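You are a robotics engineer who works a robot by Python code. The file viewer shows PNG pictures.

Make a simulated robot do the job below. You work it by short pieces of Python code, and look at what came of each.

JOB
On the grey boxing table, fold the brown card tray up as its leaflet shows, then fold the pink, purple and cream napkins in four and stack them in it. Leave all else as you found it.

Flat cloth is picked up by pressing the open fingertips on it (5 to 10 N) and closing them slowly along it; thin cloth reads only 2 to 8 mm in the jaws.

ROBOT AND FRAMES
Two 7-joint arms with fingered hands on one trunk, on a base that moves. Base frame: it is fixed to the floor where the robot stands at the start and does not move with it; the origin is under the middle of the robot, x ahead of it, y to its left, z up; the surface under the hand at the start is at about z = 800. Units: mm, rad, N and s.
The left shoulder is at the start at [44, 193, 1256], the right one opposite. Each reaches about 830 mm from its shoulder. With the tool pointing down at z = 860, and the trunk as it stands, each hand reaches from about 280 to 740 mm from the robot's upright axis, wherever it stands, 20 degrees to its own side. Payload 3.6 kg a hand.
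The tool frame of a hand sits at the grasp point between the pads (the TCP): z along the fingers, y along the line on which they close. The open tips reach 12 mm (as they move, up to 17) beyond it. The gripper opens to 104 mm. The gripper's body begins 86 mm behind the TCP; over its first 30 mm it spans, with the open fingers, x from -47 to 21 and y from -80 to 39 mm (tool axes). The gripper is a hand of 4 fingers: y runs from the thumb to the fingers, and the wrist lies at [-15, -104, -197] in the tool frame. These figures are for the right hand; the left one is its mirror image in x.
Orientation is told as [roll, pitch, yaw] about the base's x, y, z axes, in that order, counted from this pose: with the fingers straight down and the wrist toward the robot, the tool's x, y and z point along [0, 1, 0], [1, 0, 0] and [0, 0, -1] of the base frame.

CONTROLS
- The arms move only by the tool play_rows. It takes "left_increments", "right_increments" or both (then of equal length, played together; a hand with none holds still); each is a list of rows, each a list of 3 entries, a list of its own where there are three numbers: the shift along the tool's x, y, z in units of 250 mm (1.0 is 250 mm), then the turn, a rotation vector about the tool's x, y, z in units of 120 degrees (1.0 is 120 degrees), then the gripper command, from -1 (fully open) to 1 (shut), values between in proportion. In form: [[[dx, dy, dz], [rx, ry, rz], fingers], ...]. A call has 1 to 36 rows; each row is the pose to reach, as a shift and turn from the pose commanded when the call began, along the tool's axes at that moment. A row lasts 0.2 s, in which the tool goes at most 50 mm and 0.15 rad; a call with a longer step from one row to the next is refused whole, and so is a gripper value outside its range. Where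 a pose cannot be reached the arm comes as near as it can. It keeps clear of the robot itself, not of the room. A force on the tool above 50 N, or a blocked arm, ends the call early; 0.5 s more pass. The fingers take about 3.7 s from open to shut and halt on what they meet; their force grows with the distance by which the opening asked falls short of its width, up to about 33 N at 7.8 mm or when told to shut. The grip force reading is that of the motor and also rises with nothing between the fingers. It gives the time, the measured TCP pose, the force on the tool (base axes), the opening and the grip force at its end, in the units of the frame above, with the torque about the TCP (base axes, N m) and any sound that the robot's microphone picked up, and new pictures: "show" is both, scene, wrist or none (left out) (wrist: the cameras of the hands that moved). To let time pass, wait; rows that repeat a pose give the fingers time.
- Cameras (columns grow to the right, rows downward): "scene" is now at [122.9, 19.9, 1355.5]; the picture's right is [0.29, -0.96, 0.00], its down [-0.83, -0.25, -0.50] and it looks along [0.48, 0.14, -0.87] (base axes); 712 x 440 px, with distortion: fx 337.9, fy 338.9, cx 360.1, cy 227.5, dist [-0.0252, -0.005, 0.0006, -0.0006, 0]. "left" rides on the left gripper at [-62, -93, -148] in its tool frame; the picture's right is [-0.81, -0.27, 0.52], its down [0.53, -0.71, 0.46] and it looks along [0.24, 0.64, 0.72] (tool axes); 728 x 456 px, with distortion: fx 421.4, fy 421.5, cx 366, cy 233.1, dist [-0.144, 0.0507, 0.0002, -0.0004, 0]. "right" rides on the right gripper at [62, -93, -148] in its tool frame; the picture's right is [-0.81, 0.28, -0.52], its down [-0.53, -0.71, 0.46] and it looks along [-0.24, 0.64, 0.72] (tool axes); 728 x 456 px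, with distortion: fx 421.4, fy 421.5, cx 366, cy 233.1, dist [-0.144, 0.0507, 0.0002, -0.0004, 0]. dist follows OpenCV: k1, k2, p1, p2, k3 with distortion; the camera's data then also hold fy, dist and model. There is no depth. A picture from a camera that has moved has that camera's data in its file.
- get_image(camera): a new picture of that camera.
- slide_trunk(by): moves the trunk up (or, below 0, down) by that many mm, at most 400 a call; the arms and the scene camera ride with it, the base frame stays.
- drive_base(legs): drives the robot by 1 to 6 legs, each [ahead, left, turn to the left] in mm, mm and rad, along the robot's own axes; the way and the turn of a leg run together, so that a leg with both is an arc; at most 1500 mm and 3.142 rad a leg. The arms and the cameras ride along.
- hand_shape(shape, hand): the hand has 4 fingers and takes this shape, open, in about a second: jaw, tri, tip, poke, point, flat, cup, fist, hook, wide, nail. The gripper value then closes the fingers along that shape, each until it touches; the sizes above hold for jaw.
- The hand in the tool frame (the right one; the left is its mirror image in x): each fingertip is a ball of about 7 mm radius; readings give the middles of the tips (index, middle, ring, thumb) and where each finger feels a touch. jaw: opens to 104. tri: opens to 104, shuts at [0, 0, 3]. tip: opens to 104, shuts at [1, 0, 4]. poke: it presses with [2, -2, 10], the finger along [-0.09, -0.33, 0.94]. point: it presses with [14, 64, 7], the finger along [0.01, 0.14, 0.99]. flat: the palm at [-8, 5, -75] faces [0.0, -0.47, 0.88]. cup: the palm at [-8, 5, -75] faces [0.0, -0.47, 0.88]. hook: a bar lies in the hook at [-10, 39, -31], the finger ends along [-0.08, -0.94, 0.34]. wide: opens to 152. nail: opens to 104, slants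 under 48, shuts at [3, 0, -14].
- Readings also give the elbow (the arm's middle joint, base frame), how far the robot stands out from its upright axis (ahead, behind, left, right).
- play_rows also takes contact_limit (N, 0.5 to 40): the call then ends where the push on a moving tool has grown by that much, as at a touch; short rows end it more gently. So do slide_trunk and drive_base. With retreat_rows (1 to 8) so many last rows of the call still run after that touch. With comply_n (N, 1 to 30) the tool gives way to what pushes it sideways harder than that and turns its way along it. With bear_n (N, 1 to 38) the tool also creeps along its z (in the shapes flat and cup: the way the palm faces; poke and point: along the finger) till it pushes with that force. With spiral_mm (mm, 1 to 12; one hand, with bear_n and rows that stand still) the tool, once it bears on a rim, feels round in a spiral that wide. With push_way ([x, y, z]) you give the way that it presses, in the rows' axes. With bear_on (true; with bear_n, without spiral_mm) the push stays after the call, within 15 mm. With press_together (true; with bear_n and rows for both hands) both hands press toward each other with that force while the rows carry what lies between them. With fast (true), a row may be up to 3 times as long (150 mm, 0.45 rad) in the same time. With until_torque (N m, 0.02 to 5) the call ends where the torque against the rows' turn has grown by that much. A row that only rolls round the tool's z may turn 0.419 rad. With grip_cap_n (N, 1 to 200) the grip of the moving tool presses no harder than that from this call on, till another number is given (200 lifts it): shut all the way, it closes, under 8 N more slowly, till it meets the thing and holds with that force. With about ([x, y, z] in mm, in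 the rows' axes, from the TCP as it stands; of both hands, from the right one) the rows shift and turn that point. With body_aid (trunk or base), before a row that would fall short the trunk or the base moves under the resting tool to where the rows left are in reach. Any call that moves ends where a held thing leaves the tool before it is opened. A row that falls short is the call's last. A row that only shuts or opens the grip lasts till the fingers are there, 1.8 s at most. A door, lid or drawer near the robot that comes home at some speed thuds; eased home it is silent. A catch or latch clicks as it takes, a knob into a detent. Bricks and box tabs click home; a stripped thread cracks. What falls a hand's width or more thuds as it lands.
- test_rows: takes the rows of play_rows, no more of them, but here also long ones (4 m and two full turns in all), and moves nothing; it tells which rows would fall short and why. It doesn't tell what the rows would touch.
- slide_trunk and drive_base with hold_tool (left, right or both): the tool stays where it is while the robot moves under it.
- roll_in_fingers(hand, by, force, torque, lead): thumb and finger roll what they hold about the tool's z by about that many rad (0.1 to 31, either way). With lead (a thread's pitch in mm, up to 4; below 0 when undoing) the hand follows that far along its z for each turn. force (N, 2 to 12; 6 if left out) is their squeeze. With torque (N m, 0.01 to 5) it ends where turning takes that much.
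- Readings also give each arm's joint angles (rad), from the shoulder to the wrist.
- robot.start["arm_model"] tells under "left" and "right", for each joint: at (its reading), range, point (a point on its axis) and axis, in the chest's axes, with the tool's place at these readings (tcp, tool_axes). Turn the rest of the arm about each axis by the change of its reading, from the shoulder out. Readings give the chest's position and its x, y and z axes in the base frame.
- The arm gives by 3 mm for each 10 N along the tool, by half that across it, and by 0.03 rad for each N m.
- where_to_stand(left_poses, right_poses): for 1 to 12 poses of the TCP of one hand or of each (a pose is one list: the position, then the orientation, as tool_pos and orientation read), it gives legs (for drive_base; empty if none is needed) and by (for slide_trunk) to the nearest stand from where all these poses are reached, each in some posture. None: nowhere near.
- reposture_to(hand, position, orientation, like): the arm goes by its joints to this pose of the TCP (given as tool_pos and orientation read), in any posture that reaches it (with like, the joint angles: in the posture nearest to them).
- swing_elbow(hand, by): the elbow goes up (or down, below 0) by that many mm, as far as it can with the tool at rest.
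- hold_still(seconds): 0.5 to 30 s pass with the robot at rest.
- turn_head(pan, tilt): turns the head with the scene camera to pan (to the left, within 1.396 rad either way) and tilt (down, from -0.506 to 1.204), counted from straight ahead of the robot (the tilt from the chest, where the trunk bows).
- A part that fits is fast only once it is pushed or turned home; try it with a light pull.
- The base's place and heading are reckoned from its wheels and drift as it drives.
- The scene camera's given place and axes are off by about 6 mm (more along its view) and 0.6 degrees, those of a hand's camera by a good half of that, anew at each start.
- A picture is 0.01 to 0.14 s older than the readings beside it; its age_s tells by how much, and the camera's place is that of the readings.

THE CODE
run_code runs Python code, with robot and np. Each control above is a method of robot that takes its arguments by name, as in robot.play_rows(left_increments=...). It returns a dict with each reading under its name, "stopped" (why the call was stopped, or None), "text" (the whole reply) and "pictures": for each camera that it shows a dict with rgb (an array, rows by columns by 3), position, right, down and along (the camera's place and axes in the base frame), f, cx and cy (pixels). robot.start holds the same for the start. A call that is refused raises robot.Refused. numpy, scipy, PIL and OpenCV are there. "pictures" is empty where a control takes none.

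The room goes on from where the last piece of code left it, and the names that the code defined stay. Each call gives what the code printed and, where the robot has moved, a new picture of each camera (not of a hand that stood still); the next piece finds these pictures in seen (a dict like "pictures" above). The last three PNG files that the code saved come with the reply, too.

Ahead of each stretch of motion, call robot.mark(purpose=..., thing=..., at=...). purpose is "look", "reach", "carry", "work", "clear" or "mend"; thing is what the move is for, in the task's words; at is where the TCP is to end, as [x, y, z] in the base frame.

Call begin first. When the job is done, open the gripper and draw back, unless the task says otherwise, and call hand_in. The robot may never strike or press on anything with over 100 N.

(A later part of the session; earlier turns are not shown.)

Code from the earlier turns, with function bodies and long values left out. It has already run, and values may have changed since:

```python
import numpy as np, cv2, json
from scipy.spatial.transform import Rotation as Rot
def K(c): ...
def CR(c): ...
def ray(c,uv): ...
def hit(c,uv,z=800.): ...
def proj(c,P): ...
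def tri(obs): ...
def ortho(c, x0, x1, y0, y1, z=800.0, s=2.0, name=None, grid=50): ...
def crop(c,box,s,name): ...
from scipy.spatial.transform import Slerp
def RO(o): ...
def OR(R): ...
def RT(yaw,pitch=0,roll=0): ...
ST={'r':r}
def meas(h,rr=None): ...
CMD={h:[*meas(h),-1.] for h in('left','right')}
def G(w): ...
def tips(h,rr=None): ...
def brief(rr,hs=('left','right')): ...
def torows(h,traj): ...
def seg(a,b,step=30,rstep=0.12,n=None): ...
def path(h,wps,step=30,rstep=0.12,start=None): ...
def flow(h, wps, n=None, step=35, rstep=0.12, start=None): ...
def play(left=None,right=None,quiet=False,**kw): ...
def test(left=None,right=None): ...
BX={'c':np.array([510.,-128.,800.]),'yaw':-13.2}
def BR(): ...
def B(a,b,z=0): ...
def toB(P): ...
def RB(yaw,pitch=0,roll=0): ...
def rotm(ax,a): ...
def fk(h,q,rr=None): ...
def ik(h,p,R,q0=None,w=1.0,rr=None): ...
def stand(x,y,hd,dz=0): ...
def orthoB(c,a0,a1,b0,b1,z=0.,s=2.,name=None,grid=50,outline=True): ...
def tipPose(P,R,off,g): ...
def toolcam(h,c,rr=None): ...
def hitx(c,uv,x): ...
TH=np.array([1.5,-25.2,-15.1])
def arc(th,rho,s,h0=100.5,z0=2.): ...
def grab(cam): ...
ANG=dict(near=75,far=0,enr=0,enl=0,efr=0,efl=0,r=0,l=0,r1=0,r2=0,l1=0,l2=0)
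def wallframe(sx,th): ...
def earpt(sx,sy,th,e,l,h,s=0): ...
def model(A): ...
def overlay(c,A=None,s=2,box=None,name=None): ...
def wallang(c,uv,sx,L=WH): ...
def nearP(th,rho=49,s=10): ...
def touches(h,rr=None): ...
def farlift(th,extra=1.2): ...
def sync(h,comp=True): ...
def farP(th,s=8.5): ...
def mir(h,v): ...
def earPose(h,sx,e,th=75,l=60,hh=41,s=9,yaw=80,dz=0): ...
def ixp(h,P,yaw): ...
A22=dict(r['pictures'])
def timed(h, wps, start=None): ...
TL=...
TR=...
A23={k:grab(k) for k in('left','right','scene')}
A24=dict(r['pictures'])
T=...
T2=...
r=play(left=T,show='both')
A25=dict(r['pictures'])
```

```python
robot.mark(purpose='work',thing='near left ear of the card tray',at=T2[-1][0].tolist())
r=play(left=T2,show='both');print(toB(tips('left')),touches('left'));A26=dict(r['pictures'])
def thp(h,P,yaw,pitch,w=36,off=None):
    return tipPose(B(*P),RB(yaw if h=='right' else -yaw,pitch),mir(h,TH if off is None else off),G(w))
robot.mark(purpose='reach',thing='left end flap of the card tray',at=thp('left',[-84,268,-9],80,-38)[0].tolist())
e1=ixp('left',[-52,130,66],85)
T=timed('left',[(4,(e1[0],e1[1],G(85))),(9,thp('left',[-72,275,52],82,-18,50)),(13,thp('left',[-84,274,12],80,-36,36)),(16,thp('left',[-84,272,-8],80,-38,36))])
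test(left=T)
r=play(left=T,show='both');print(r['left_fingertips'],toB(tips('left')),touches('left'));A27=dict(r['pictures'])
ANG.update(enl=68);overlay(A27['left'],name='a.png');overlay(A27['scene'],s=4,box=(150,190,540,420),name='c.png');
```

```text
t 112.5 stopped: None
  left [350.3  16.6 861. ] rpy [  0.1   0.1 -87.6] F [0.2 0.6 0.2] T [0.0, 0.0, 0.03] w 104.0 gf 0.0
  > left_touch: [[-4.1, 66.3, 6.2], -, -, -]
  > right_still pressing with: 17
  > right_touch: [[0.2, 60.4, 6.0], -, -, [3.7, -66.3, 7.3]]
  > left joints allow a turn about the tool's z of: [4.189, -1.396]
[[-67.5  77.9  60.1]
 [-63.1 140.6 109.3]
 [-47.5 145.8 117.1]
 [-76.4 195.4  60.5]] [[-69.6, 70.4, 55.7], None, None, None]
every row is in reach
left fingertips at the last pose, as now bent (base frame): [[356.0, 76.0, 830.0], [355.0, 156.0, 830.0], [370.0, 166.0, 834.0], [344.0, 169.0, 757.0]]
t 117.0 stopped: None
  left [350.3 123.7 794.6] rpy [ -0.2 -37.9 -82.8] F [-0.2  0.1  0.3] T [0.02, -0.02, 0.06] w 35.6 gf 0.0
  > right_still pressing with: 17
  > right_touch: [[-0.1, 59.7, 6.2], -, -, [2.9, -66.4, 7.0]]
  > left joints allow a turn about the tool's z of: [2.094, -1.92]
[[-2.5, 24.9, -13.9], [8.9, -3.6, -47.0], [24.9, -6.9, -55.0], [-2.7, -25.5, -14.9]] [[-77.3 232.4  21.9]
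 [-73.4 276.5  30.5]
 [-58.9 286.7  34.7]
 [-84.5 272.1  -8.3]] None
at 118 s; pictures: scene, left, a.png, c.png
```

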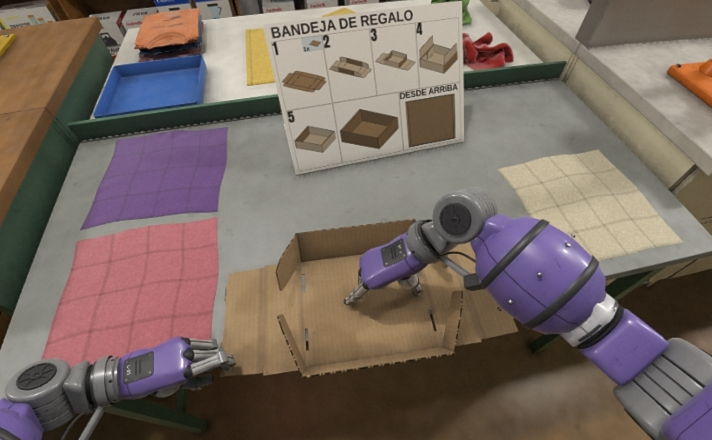

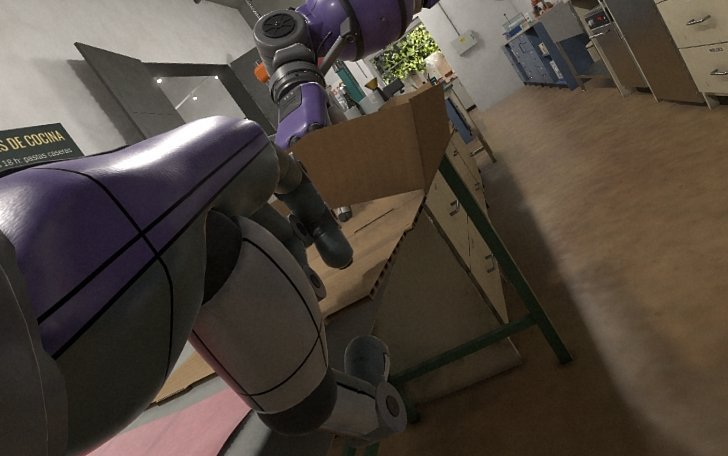

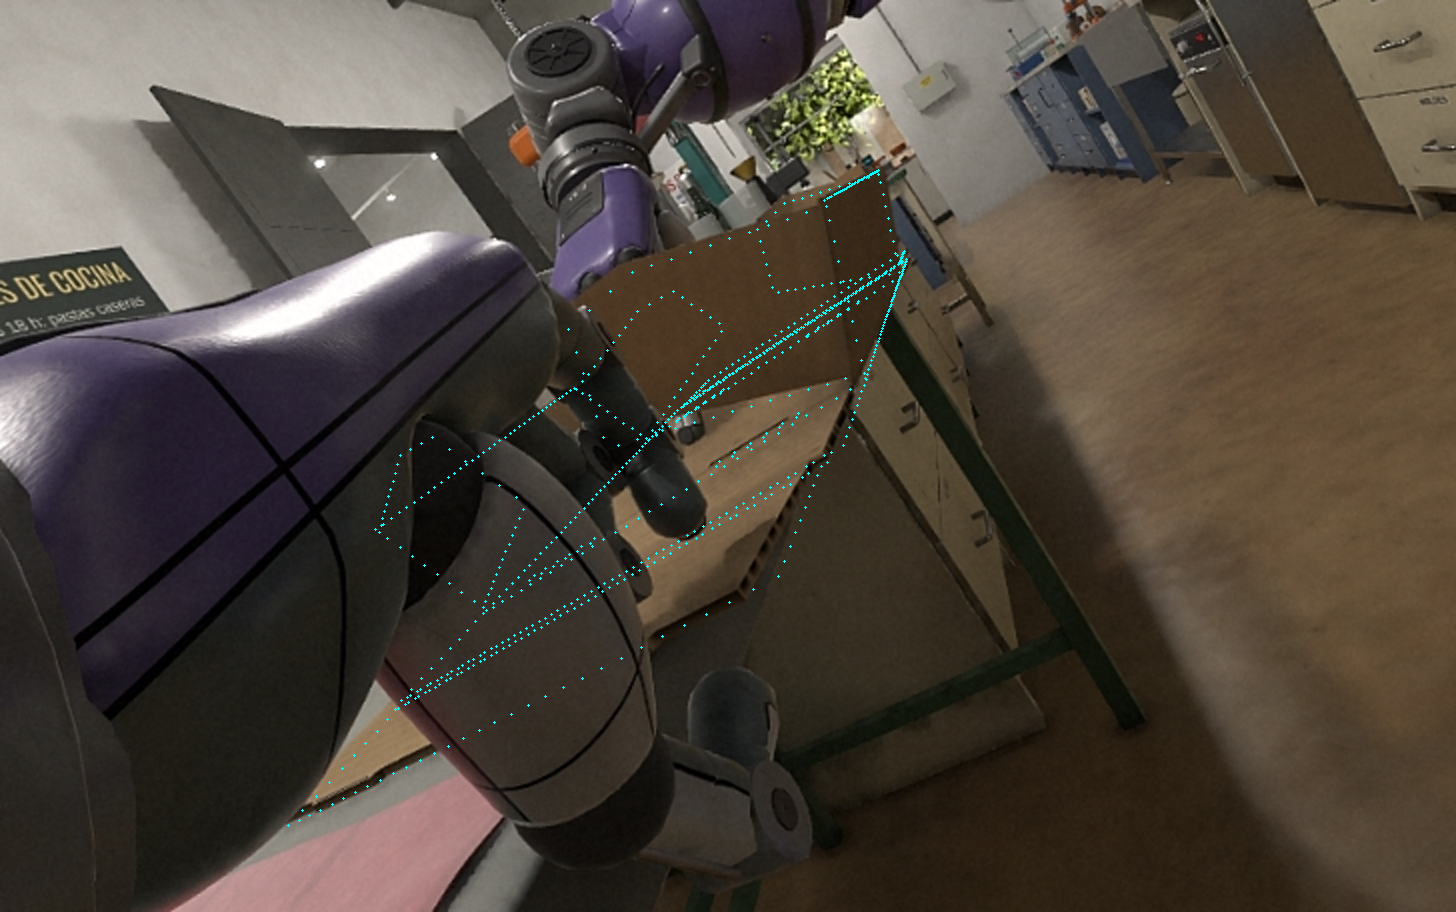

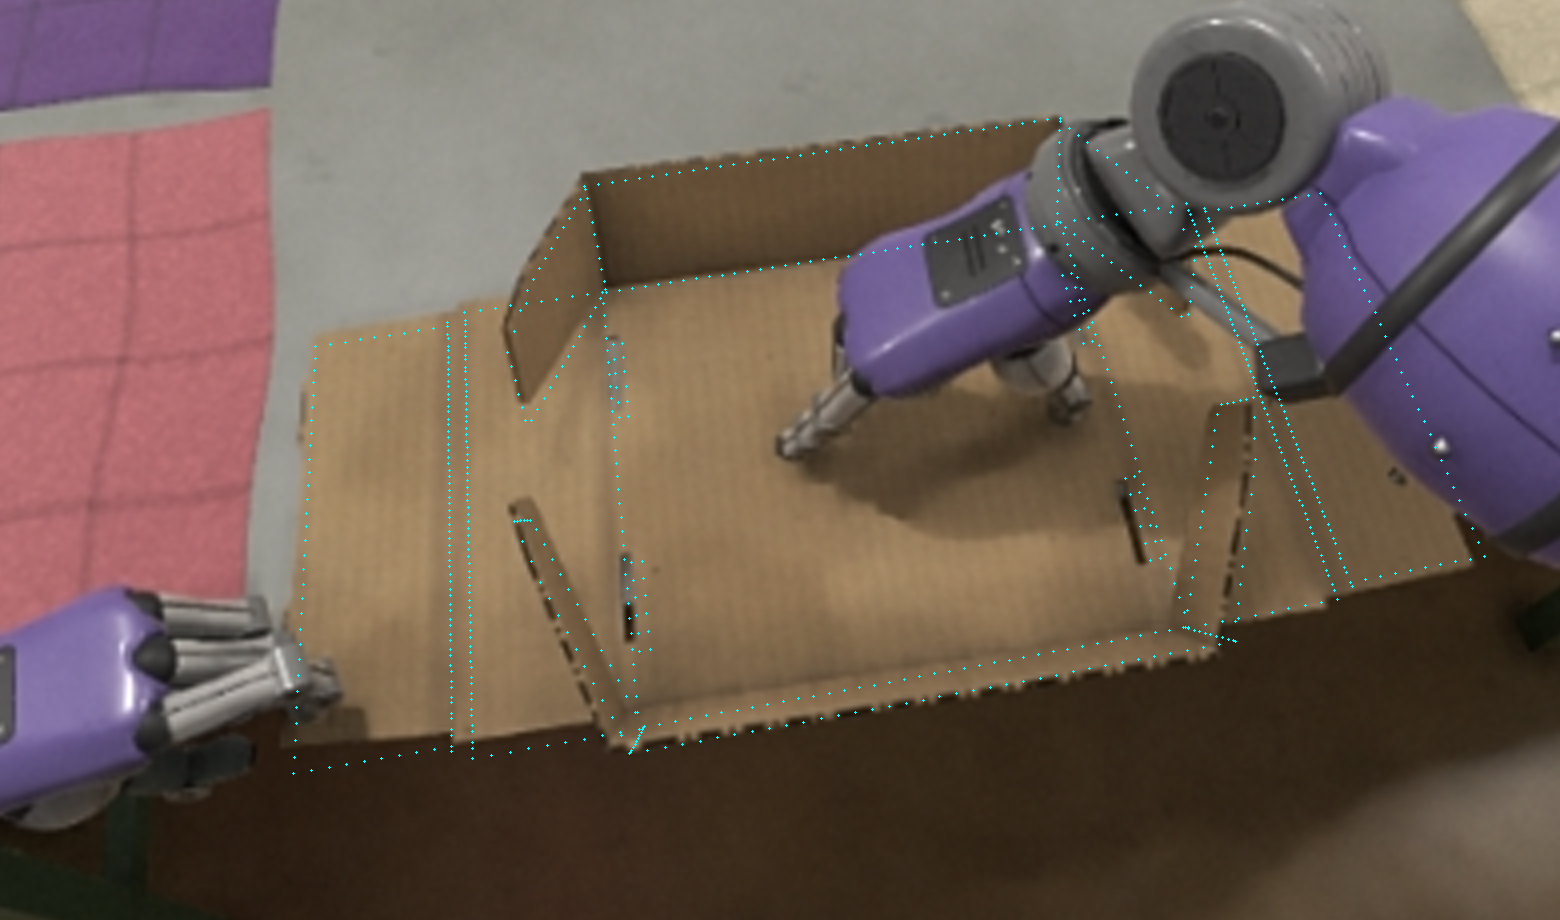

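```python
def flapP(h,th,a,rho=122,s=10,yaw=82,pitch=None):
    sy=1 if h=='left' else -1
    b,z=arc(th,rho,s,h0=113,z0=1.5)
    return thp(h,[a,sy*b,z],yaw,np.interp(th,[0,25,100],[-38,-38,-14]) if pitch is None else pitch)
ths=[0,4,9,15,22,30,38,46,54,62,70,78,85,91]
T=path('left',[thp('left',[-79,245,-9],80,-38)],step=14)+[flapP('left',t,np.interp(t,[6,50],[-79,-66]),yaw=np.interp(t,[0,60],[80,86])) for t in ths]
test(left=T)
robot.mark(purpose='work',thing='left end wall of the card tray',at=T[-1][0].tolist())
r=play(left=T,show='both');print(toB(tips('left')),touches('left'));A28=dict(r['pictures']);A28['right']=grab('right')
ANG.update(l=90,efl=90,enl=90)
overlay(A28['right'],name='a.png');overlay(A28['scene'],s=4,box=(150,190,540,420),name='c.png');
```

```text
every row is in reach
left fingertips at the last pose, as now bent (base frame): [[356.0, -47.0, 936.0], [366.0, -10.0, 959.0], [382.0, -4.0, 966.0], [355.0, 2.0, 922.0]]
t 123.5 stopped: None
  left [358.1 -27.5 915.2] rpy [  0.1 -16.8 -88.9] F [0.  1.5 0.2] T [0.02, -0.06, 0.05] w 35.9 gf 0.1
  > left_touch: [-, -, -, [1.3, -19.6, -6.6]]
  > right_still pressing with: 17
  > right_touch: [[0.1, 60.1, 6.0], -, -, [3.1, -65.6, 7.0]]
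  > left joints allow a turn about the tool's z of: [4.189, -0.698]
[[-62.8  73.2 136.7]
 [-54.  110.7 160.2]
 [-38.4 117.3 166.9]
 [-64.9 122.  123.7]] [None, None, None, [-61.7, 113.8, 116.9]]
at 124 s; pictures: scene, left, a.png, c.png
```

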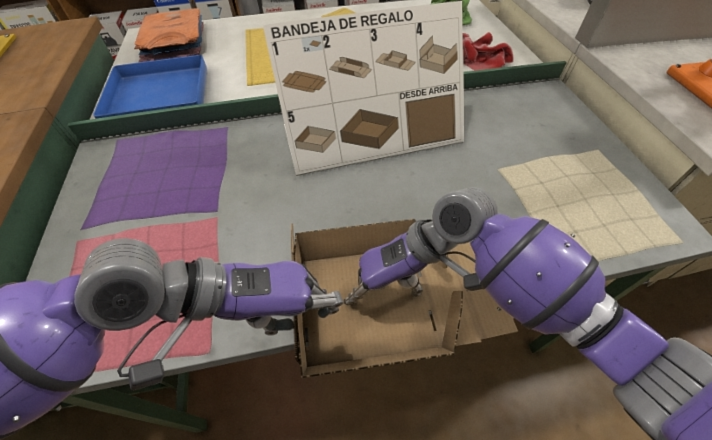

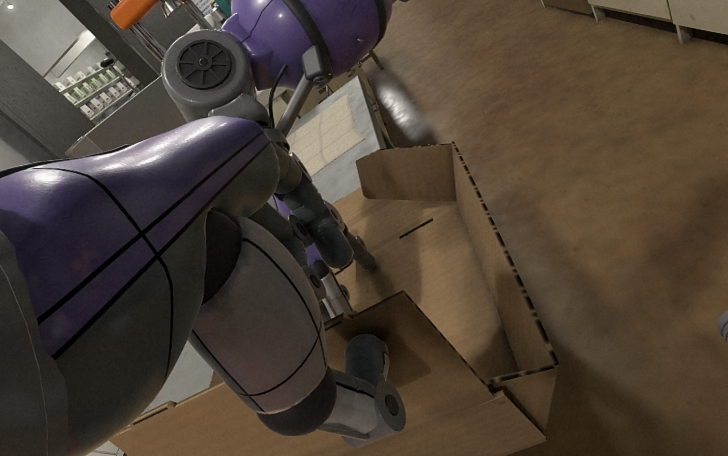

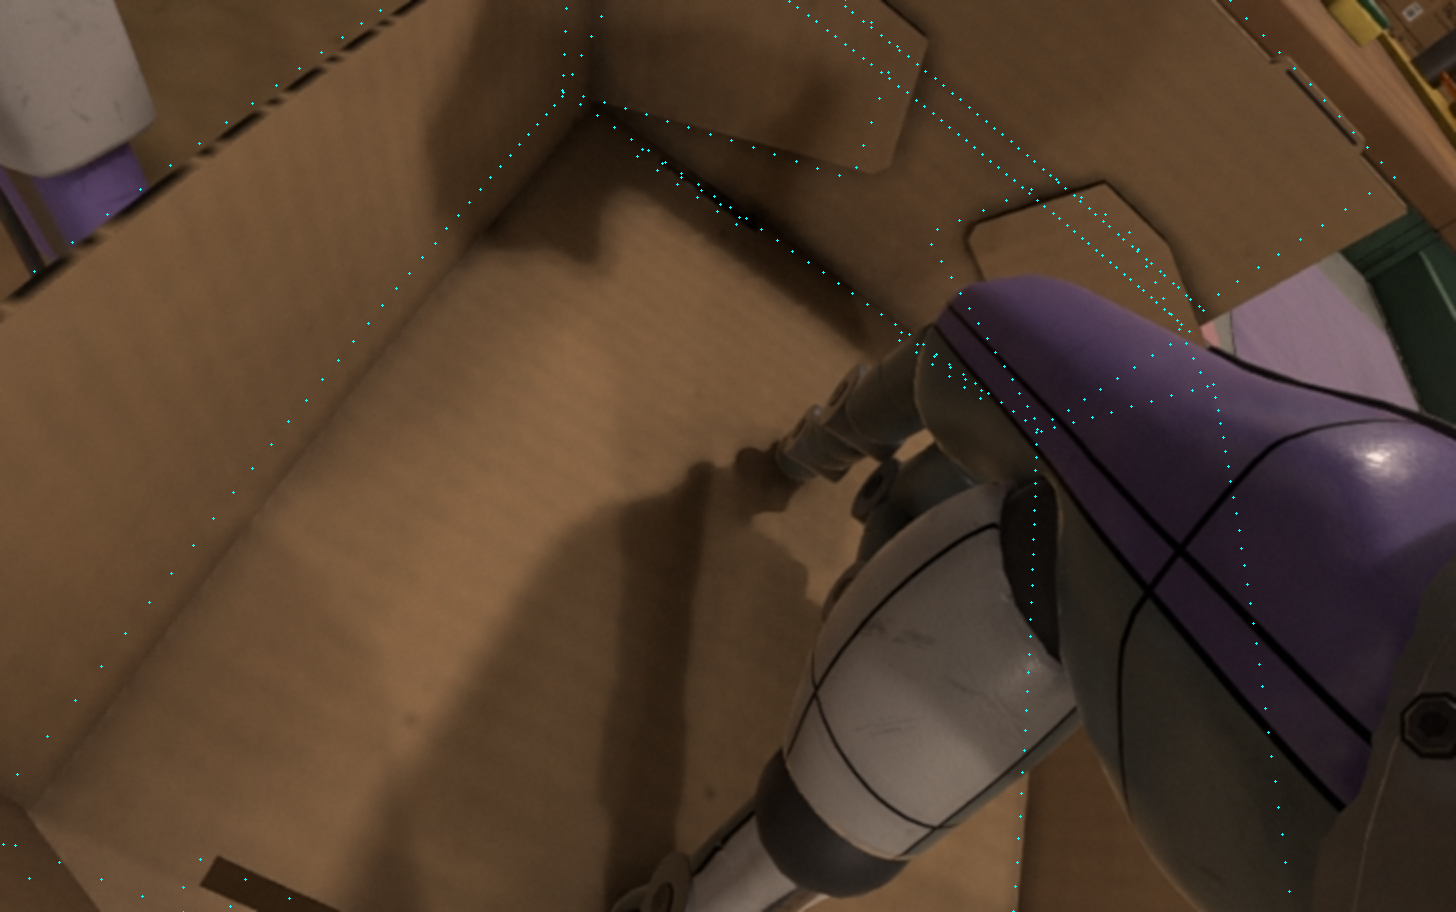

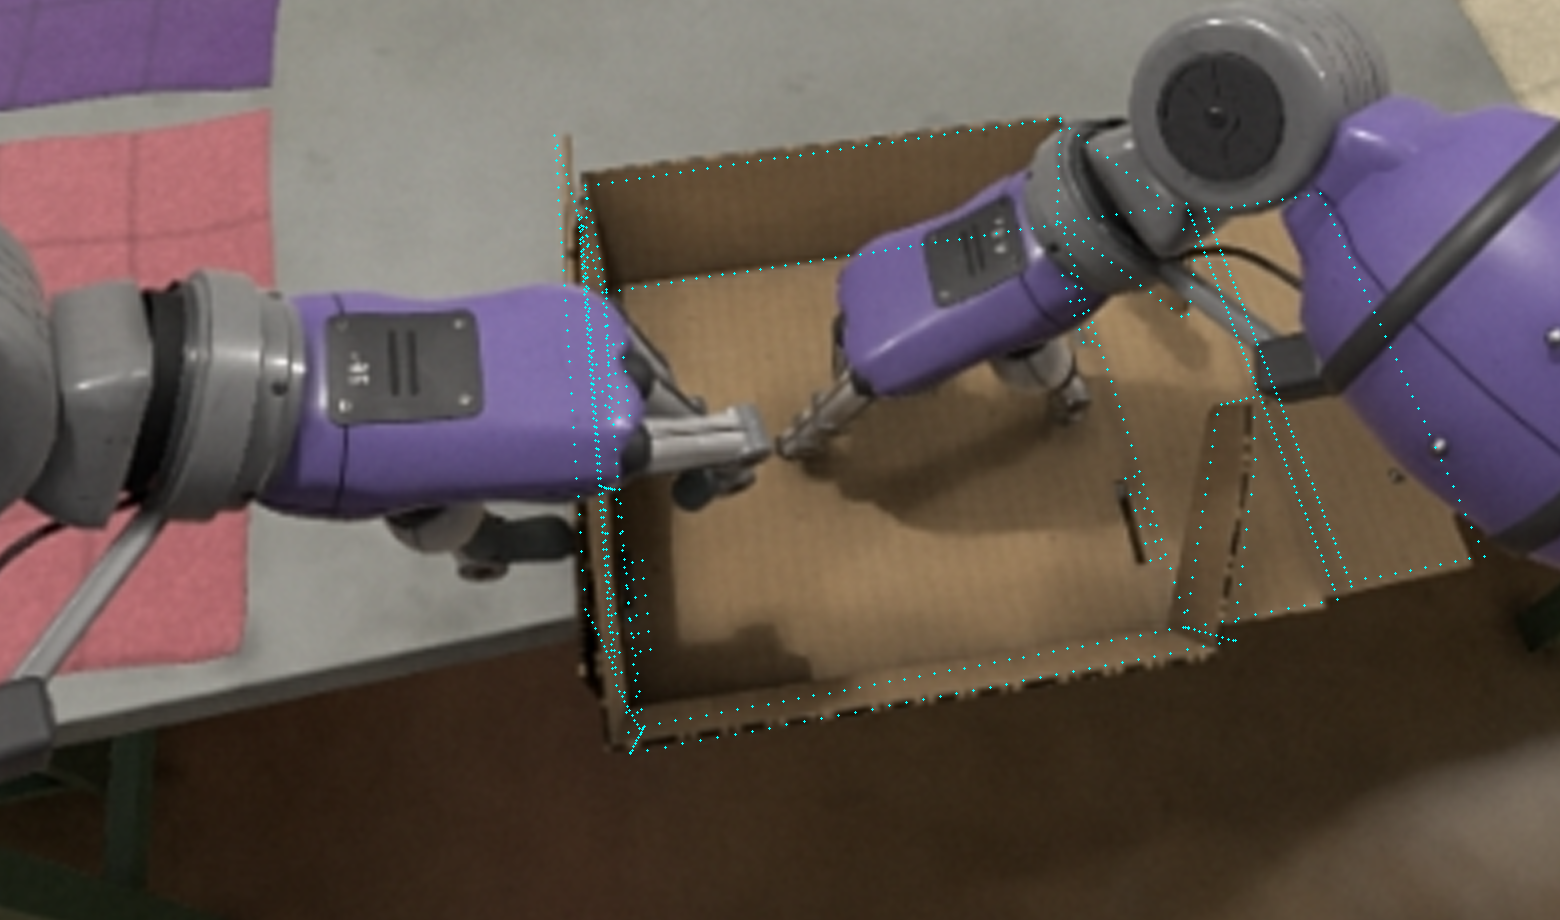

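```python
T=[flapP('left',t,-64,yaw=86) for t in (95,99,103,106,108)]
r=play(left=T,show='both',contact_limit=3.0);print(toB(tips('left')),touches('left'));A29=dict(r['pictures']);A29['right']=grab('right')
overlay(A29['right'],dict(ANG,l=105),name='a.png');
```

```text
t 128.4 stopped: None
  left [357.8 -63.  911.2] rpy [ -0.1 -14.1 -88.8] F [0.1 2.9 0.4] T [-0.02, -0.03, 0.05] w 36.2 gf 0.1
  > left_touch: [-, -, -, [3.3, -20.3, -8.4]]
  > right_still pressing with: 17
  > right_touch: [[-0.9, 59.6, 6.0], -, -, [2.9, -65.1, 7.0]]
  > left joints allow a turn about the tool's z of: [4.538, -1.047]
[[-61.2  36.8 131.8]
 [-52.3  73.2 156.9]
 [-36.6  79.4 163.8]
 [-63.4  86.1 121.1]] [None, None, None, [-58.4, 79.6, 115.4]]
at 129 s; pictures: scene, left, a.png
```

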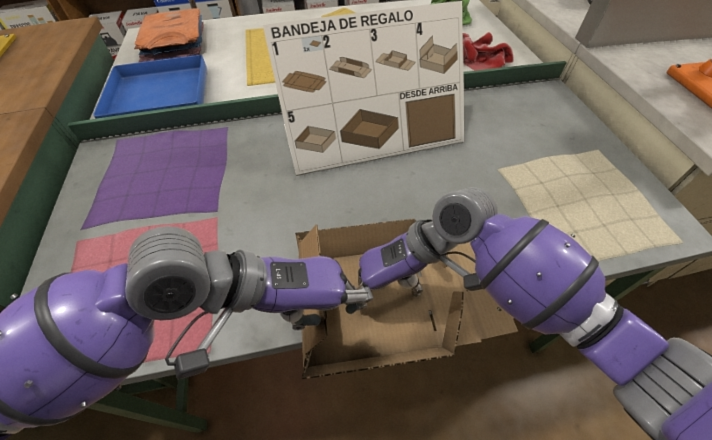

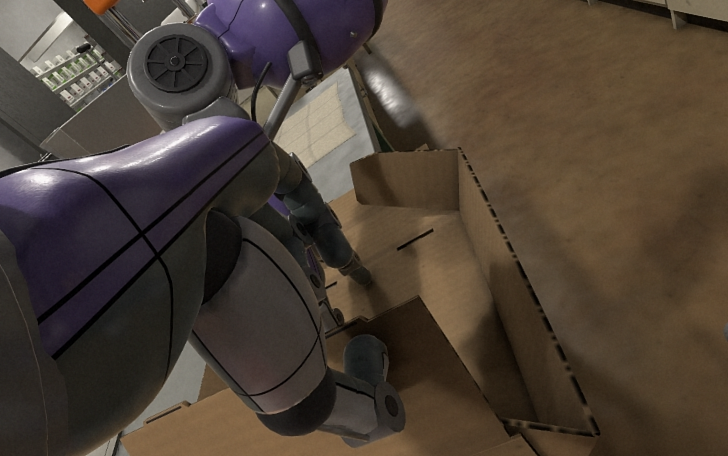

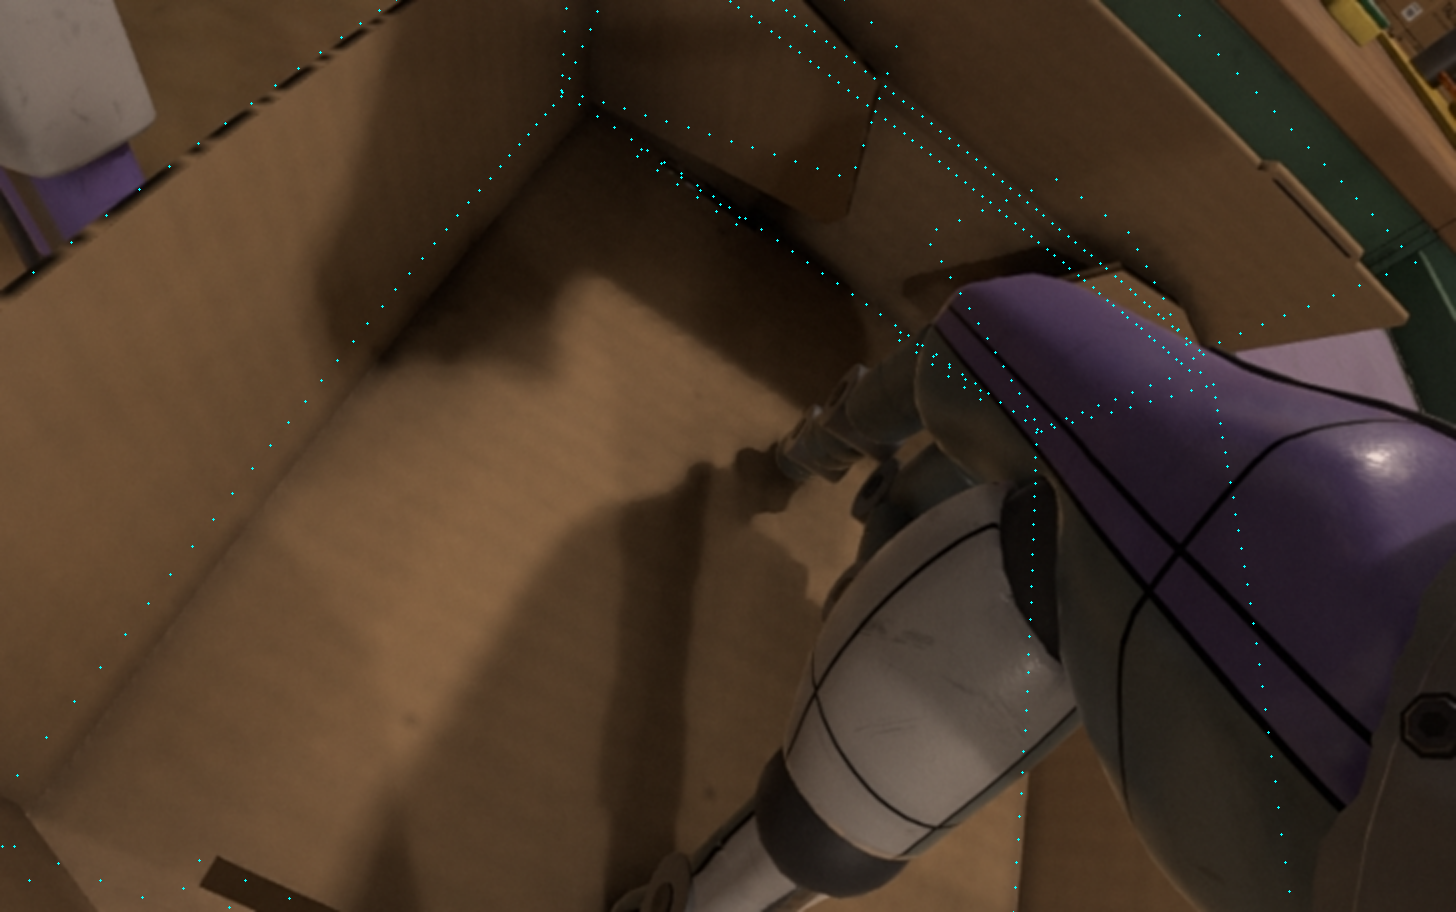

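```python
sync('left')
robot.mark(purpose='clear',thing='left end wall of the card tray',at=flapP('left',52,-60,rho=132)[0].tolist())
T=[flapP('left',t,-62,yaw=86,rho=rh,pitch=-14) for t,rh in ((101,122),(90,122),(78,122),(66,123),(56,125),(48,128))]
r=play(left=T,show='both');print(toB(tips('left')),touches('left'));A30=dict(r['pictures']);A30['right']=grab('right')
ANG.update(l=52,efl=72,enl=72)
overlay(A30['right'],name='a.png');overlay(A30['scene'],s=4,box=(150,190,540,420),name='c.png');
```

```text
t 131.7 stopped: None
  left [365.7  57.7 880.6] rpy [  0.  -14.1 -88.8] F [-0.2  0.   0.2] T [0.0, -0.04, 0.04] w 36.2 gf 0.0
  > right_still pressing with: 17
  > right_touch: [[-0.3, 60.4, 5.9], -, -, [2.2, -65.8, 7.2]]
  > left joints allow a turn about the tool's z of: [4.014, -1.047]
[[-59.2 157.7 101.1]
 [-50.4 194.1 126.3]
 [-34.7 200.4 133.3]
 [-62.1 206.2  89.7]] None
at 133 s; pictures: scene, left, a.png, c.png
```

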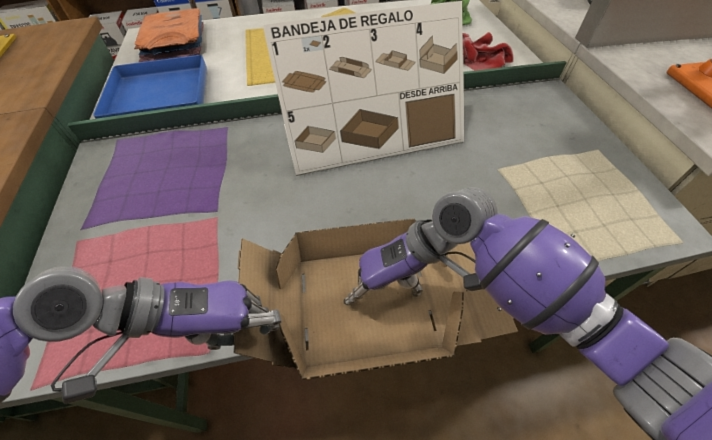

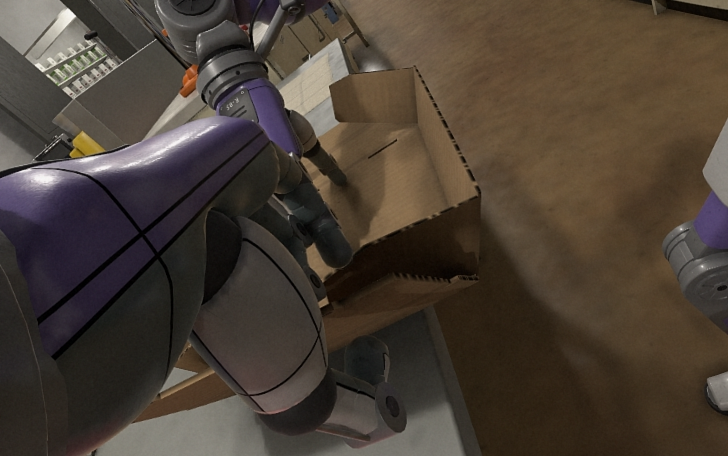

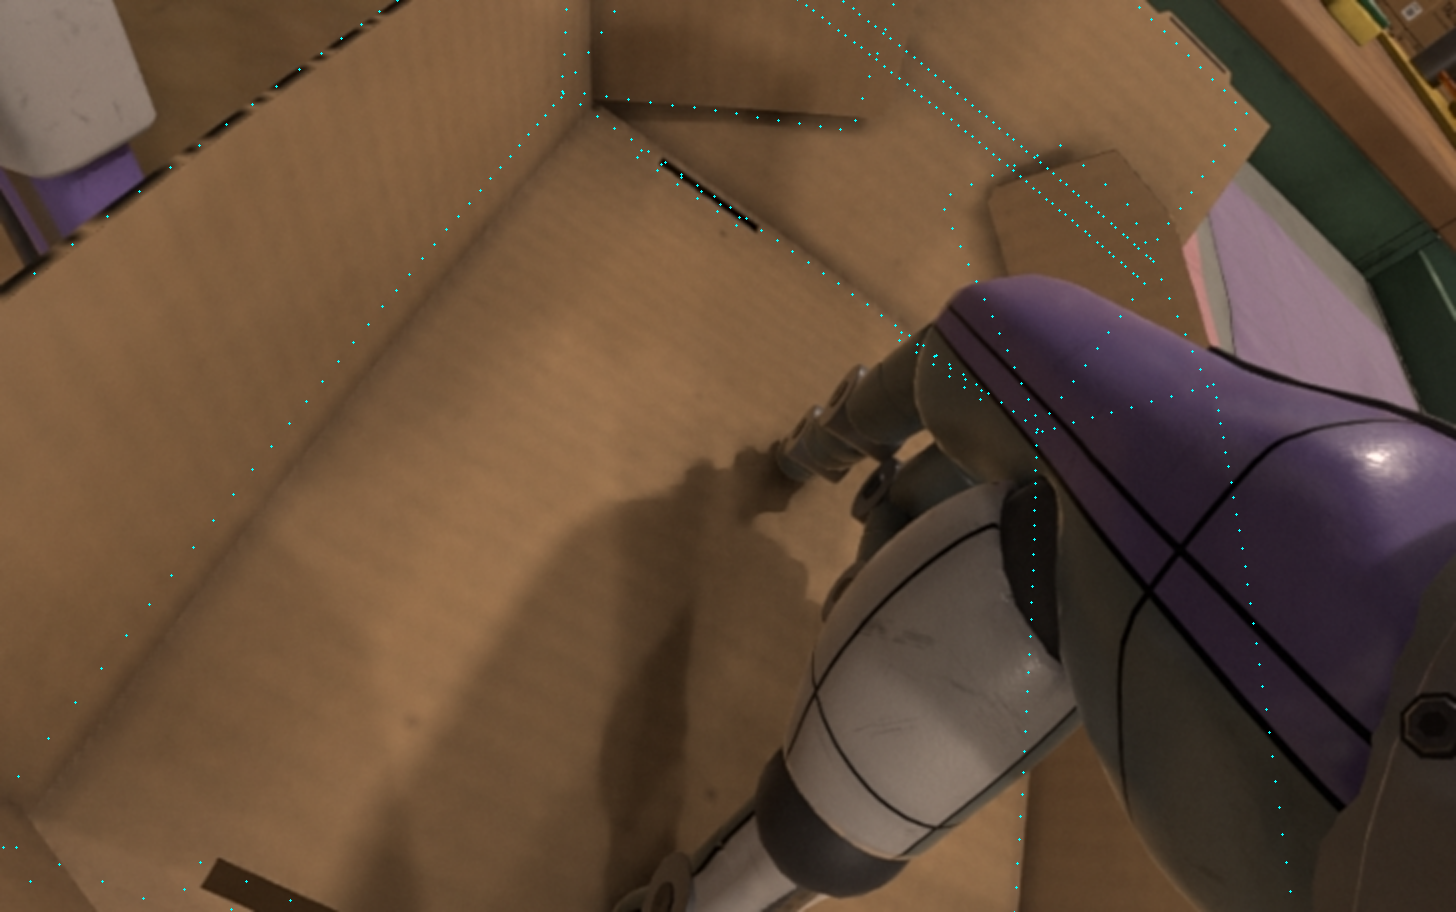

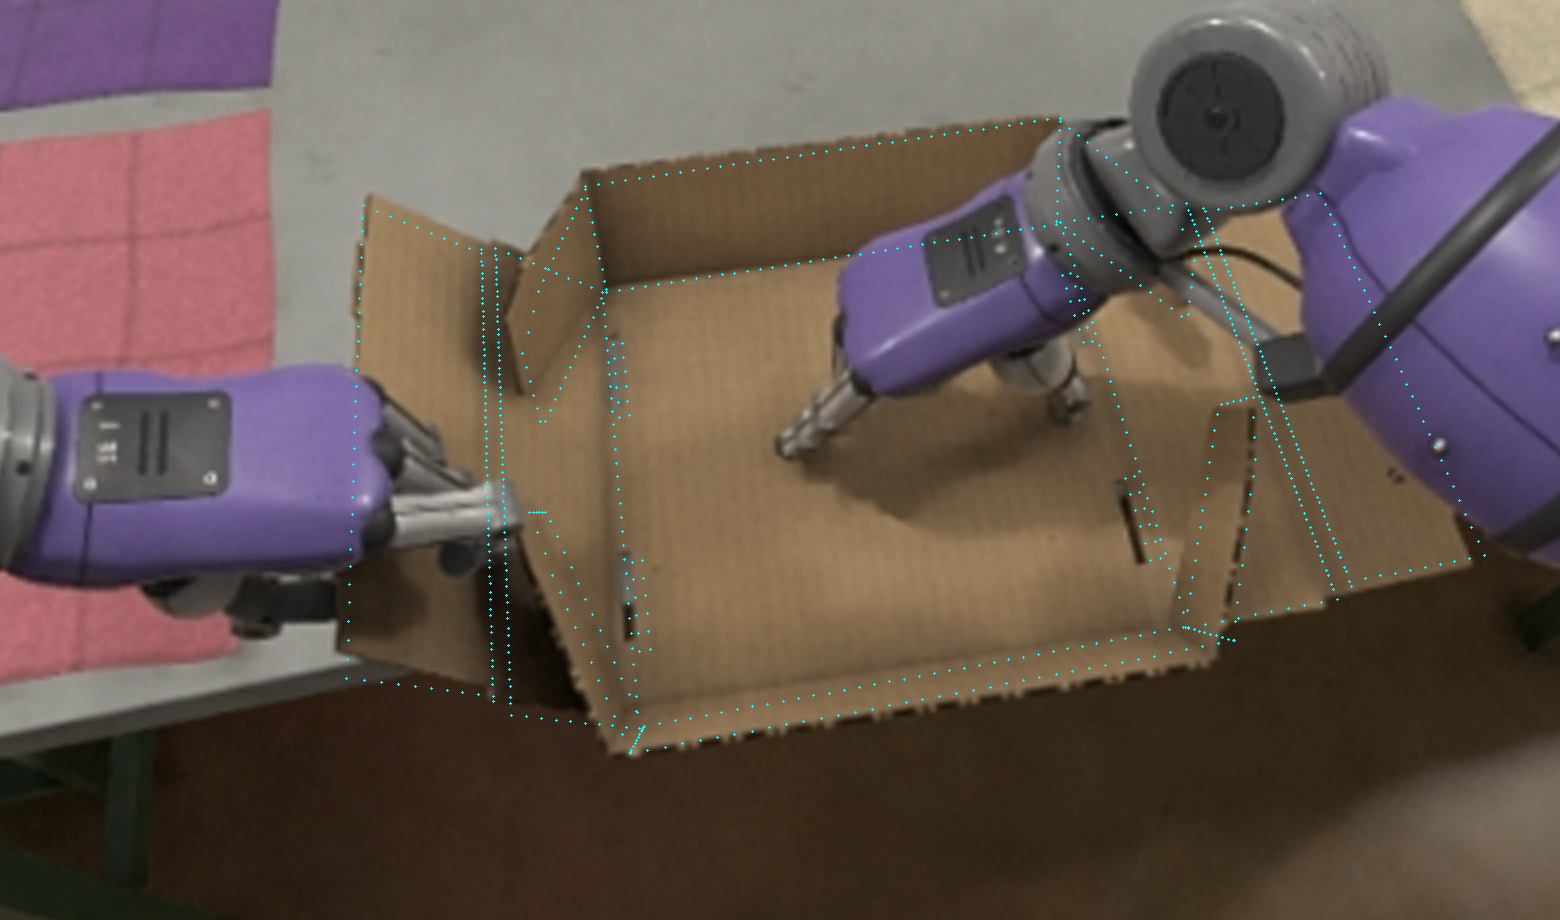

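```python
BX['c']=B(1.5,0,0)
sync('left');sync('right')
pr,Rr,_=CMD['right']
TL=timed('left',[(3,thp('left',[-60,215,122],86,-14,40)),(5,thp('left',[-50,205,142],87,-10,50)),(10,(B(0,75,135),RB(-89,-2),G(70))),(13,(B(15,52,85),RB(-90,0),G(70))),(17,(B(16,52,22),RB(-90,0),G(70)))])
TR=timed('right',[(4,(pr+[0,-5,100],Rr,G(88))),(9,thp('right',[-50,-235,115],84,-16,58)),(13,thp('right',[-68,-272,50],82,-33,38)),(17,thp('right',[-70,-272,-8],82,-38,36))])
test(left=TL,right=TR)
robot.mark(purpose='reach',thing='floor of the card tray (left hand) and right end flap (right hand)',at=TR[-1][0].tolist())
r=play(left=TL,right=TR,quiet=True)
r=play(left=[tuple(CMD['left'])]*5,bear_n=17,bear_on=True,show='both')
print(touches('left'),toB(tips('right')),touches('right'))
A31={k:grab(k) for k in('left','right','scene')}
ANG.update(l=50,l1=8,efl=66,enl=66,far=67,near=67)
overlay(A31['left'],name='a.png');overlay(A31['right'],name='b.png');overlay(A31['scene'],s=4,box=(200,190,580,420),name='c.png');
```

```text
TOO LONG STEP right 49.36087242071182 0.07468431551071433
every row is in reach
left fingertips at the last pose, as now bent (base frame): [[432.0, -97.0, 835.0], [444.0, -69.0, 868.0], [460.0, -67.0, 876.0], [434.0, -46.0, 836.0]]
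right fingertips at the last pose, as now bent (base frame): [[348.0, -315.0, 828.0], [342.0, -395.0, 828.0], [356.0, -406.0, 832.0], [330.0, -409.0, 755.0]]
t 140.7 stopped: None
  left [436.4 -73.  813.3] rpy [  0.3  -0.2 -92.5] F [-1.2  4.3 18.8] T [-0.01, 0.05, 0.1] w 70.5 gf 0.1
  > left_mean force: [-0.65, 2.14, 12.72]
  > left_still pressing with: 17
  > left_touch: [[-2.8, 43.8, 11.0], -, -, [-2.3, -47.8, 9.5]]
  > right_mean force: [0.03, -0.71, 0.02]
  > left joints allow a turn about the tool's z of: [2.967, -1.745]
[[14.8, 7.7, 3.4], None, None, [14.8, 99.3, 4.6]] [[ -66.8 -230.9   19.7]
 [ -62.5 -274.8   29.2]
 [ -48.3 -285.3   33.4]
 [ -72.4 -271.5  -10.4]] None
at 141 s; pictures: scene, right, left, a.png, b.png, c.png
```

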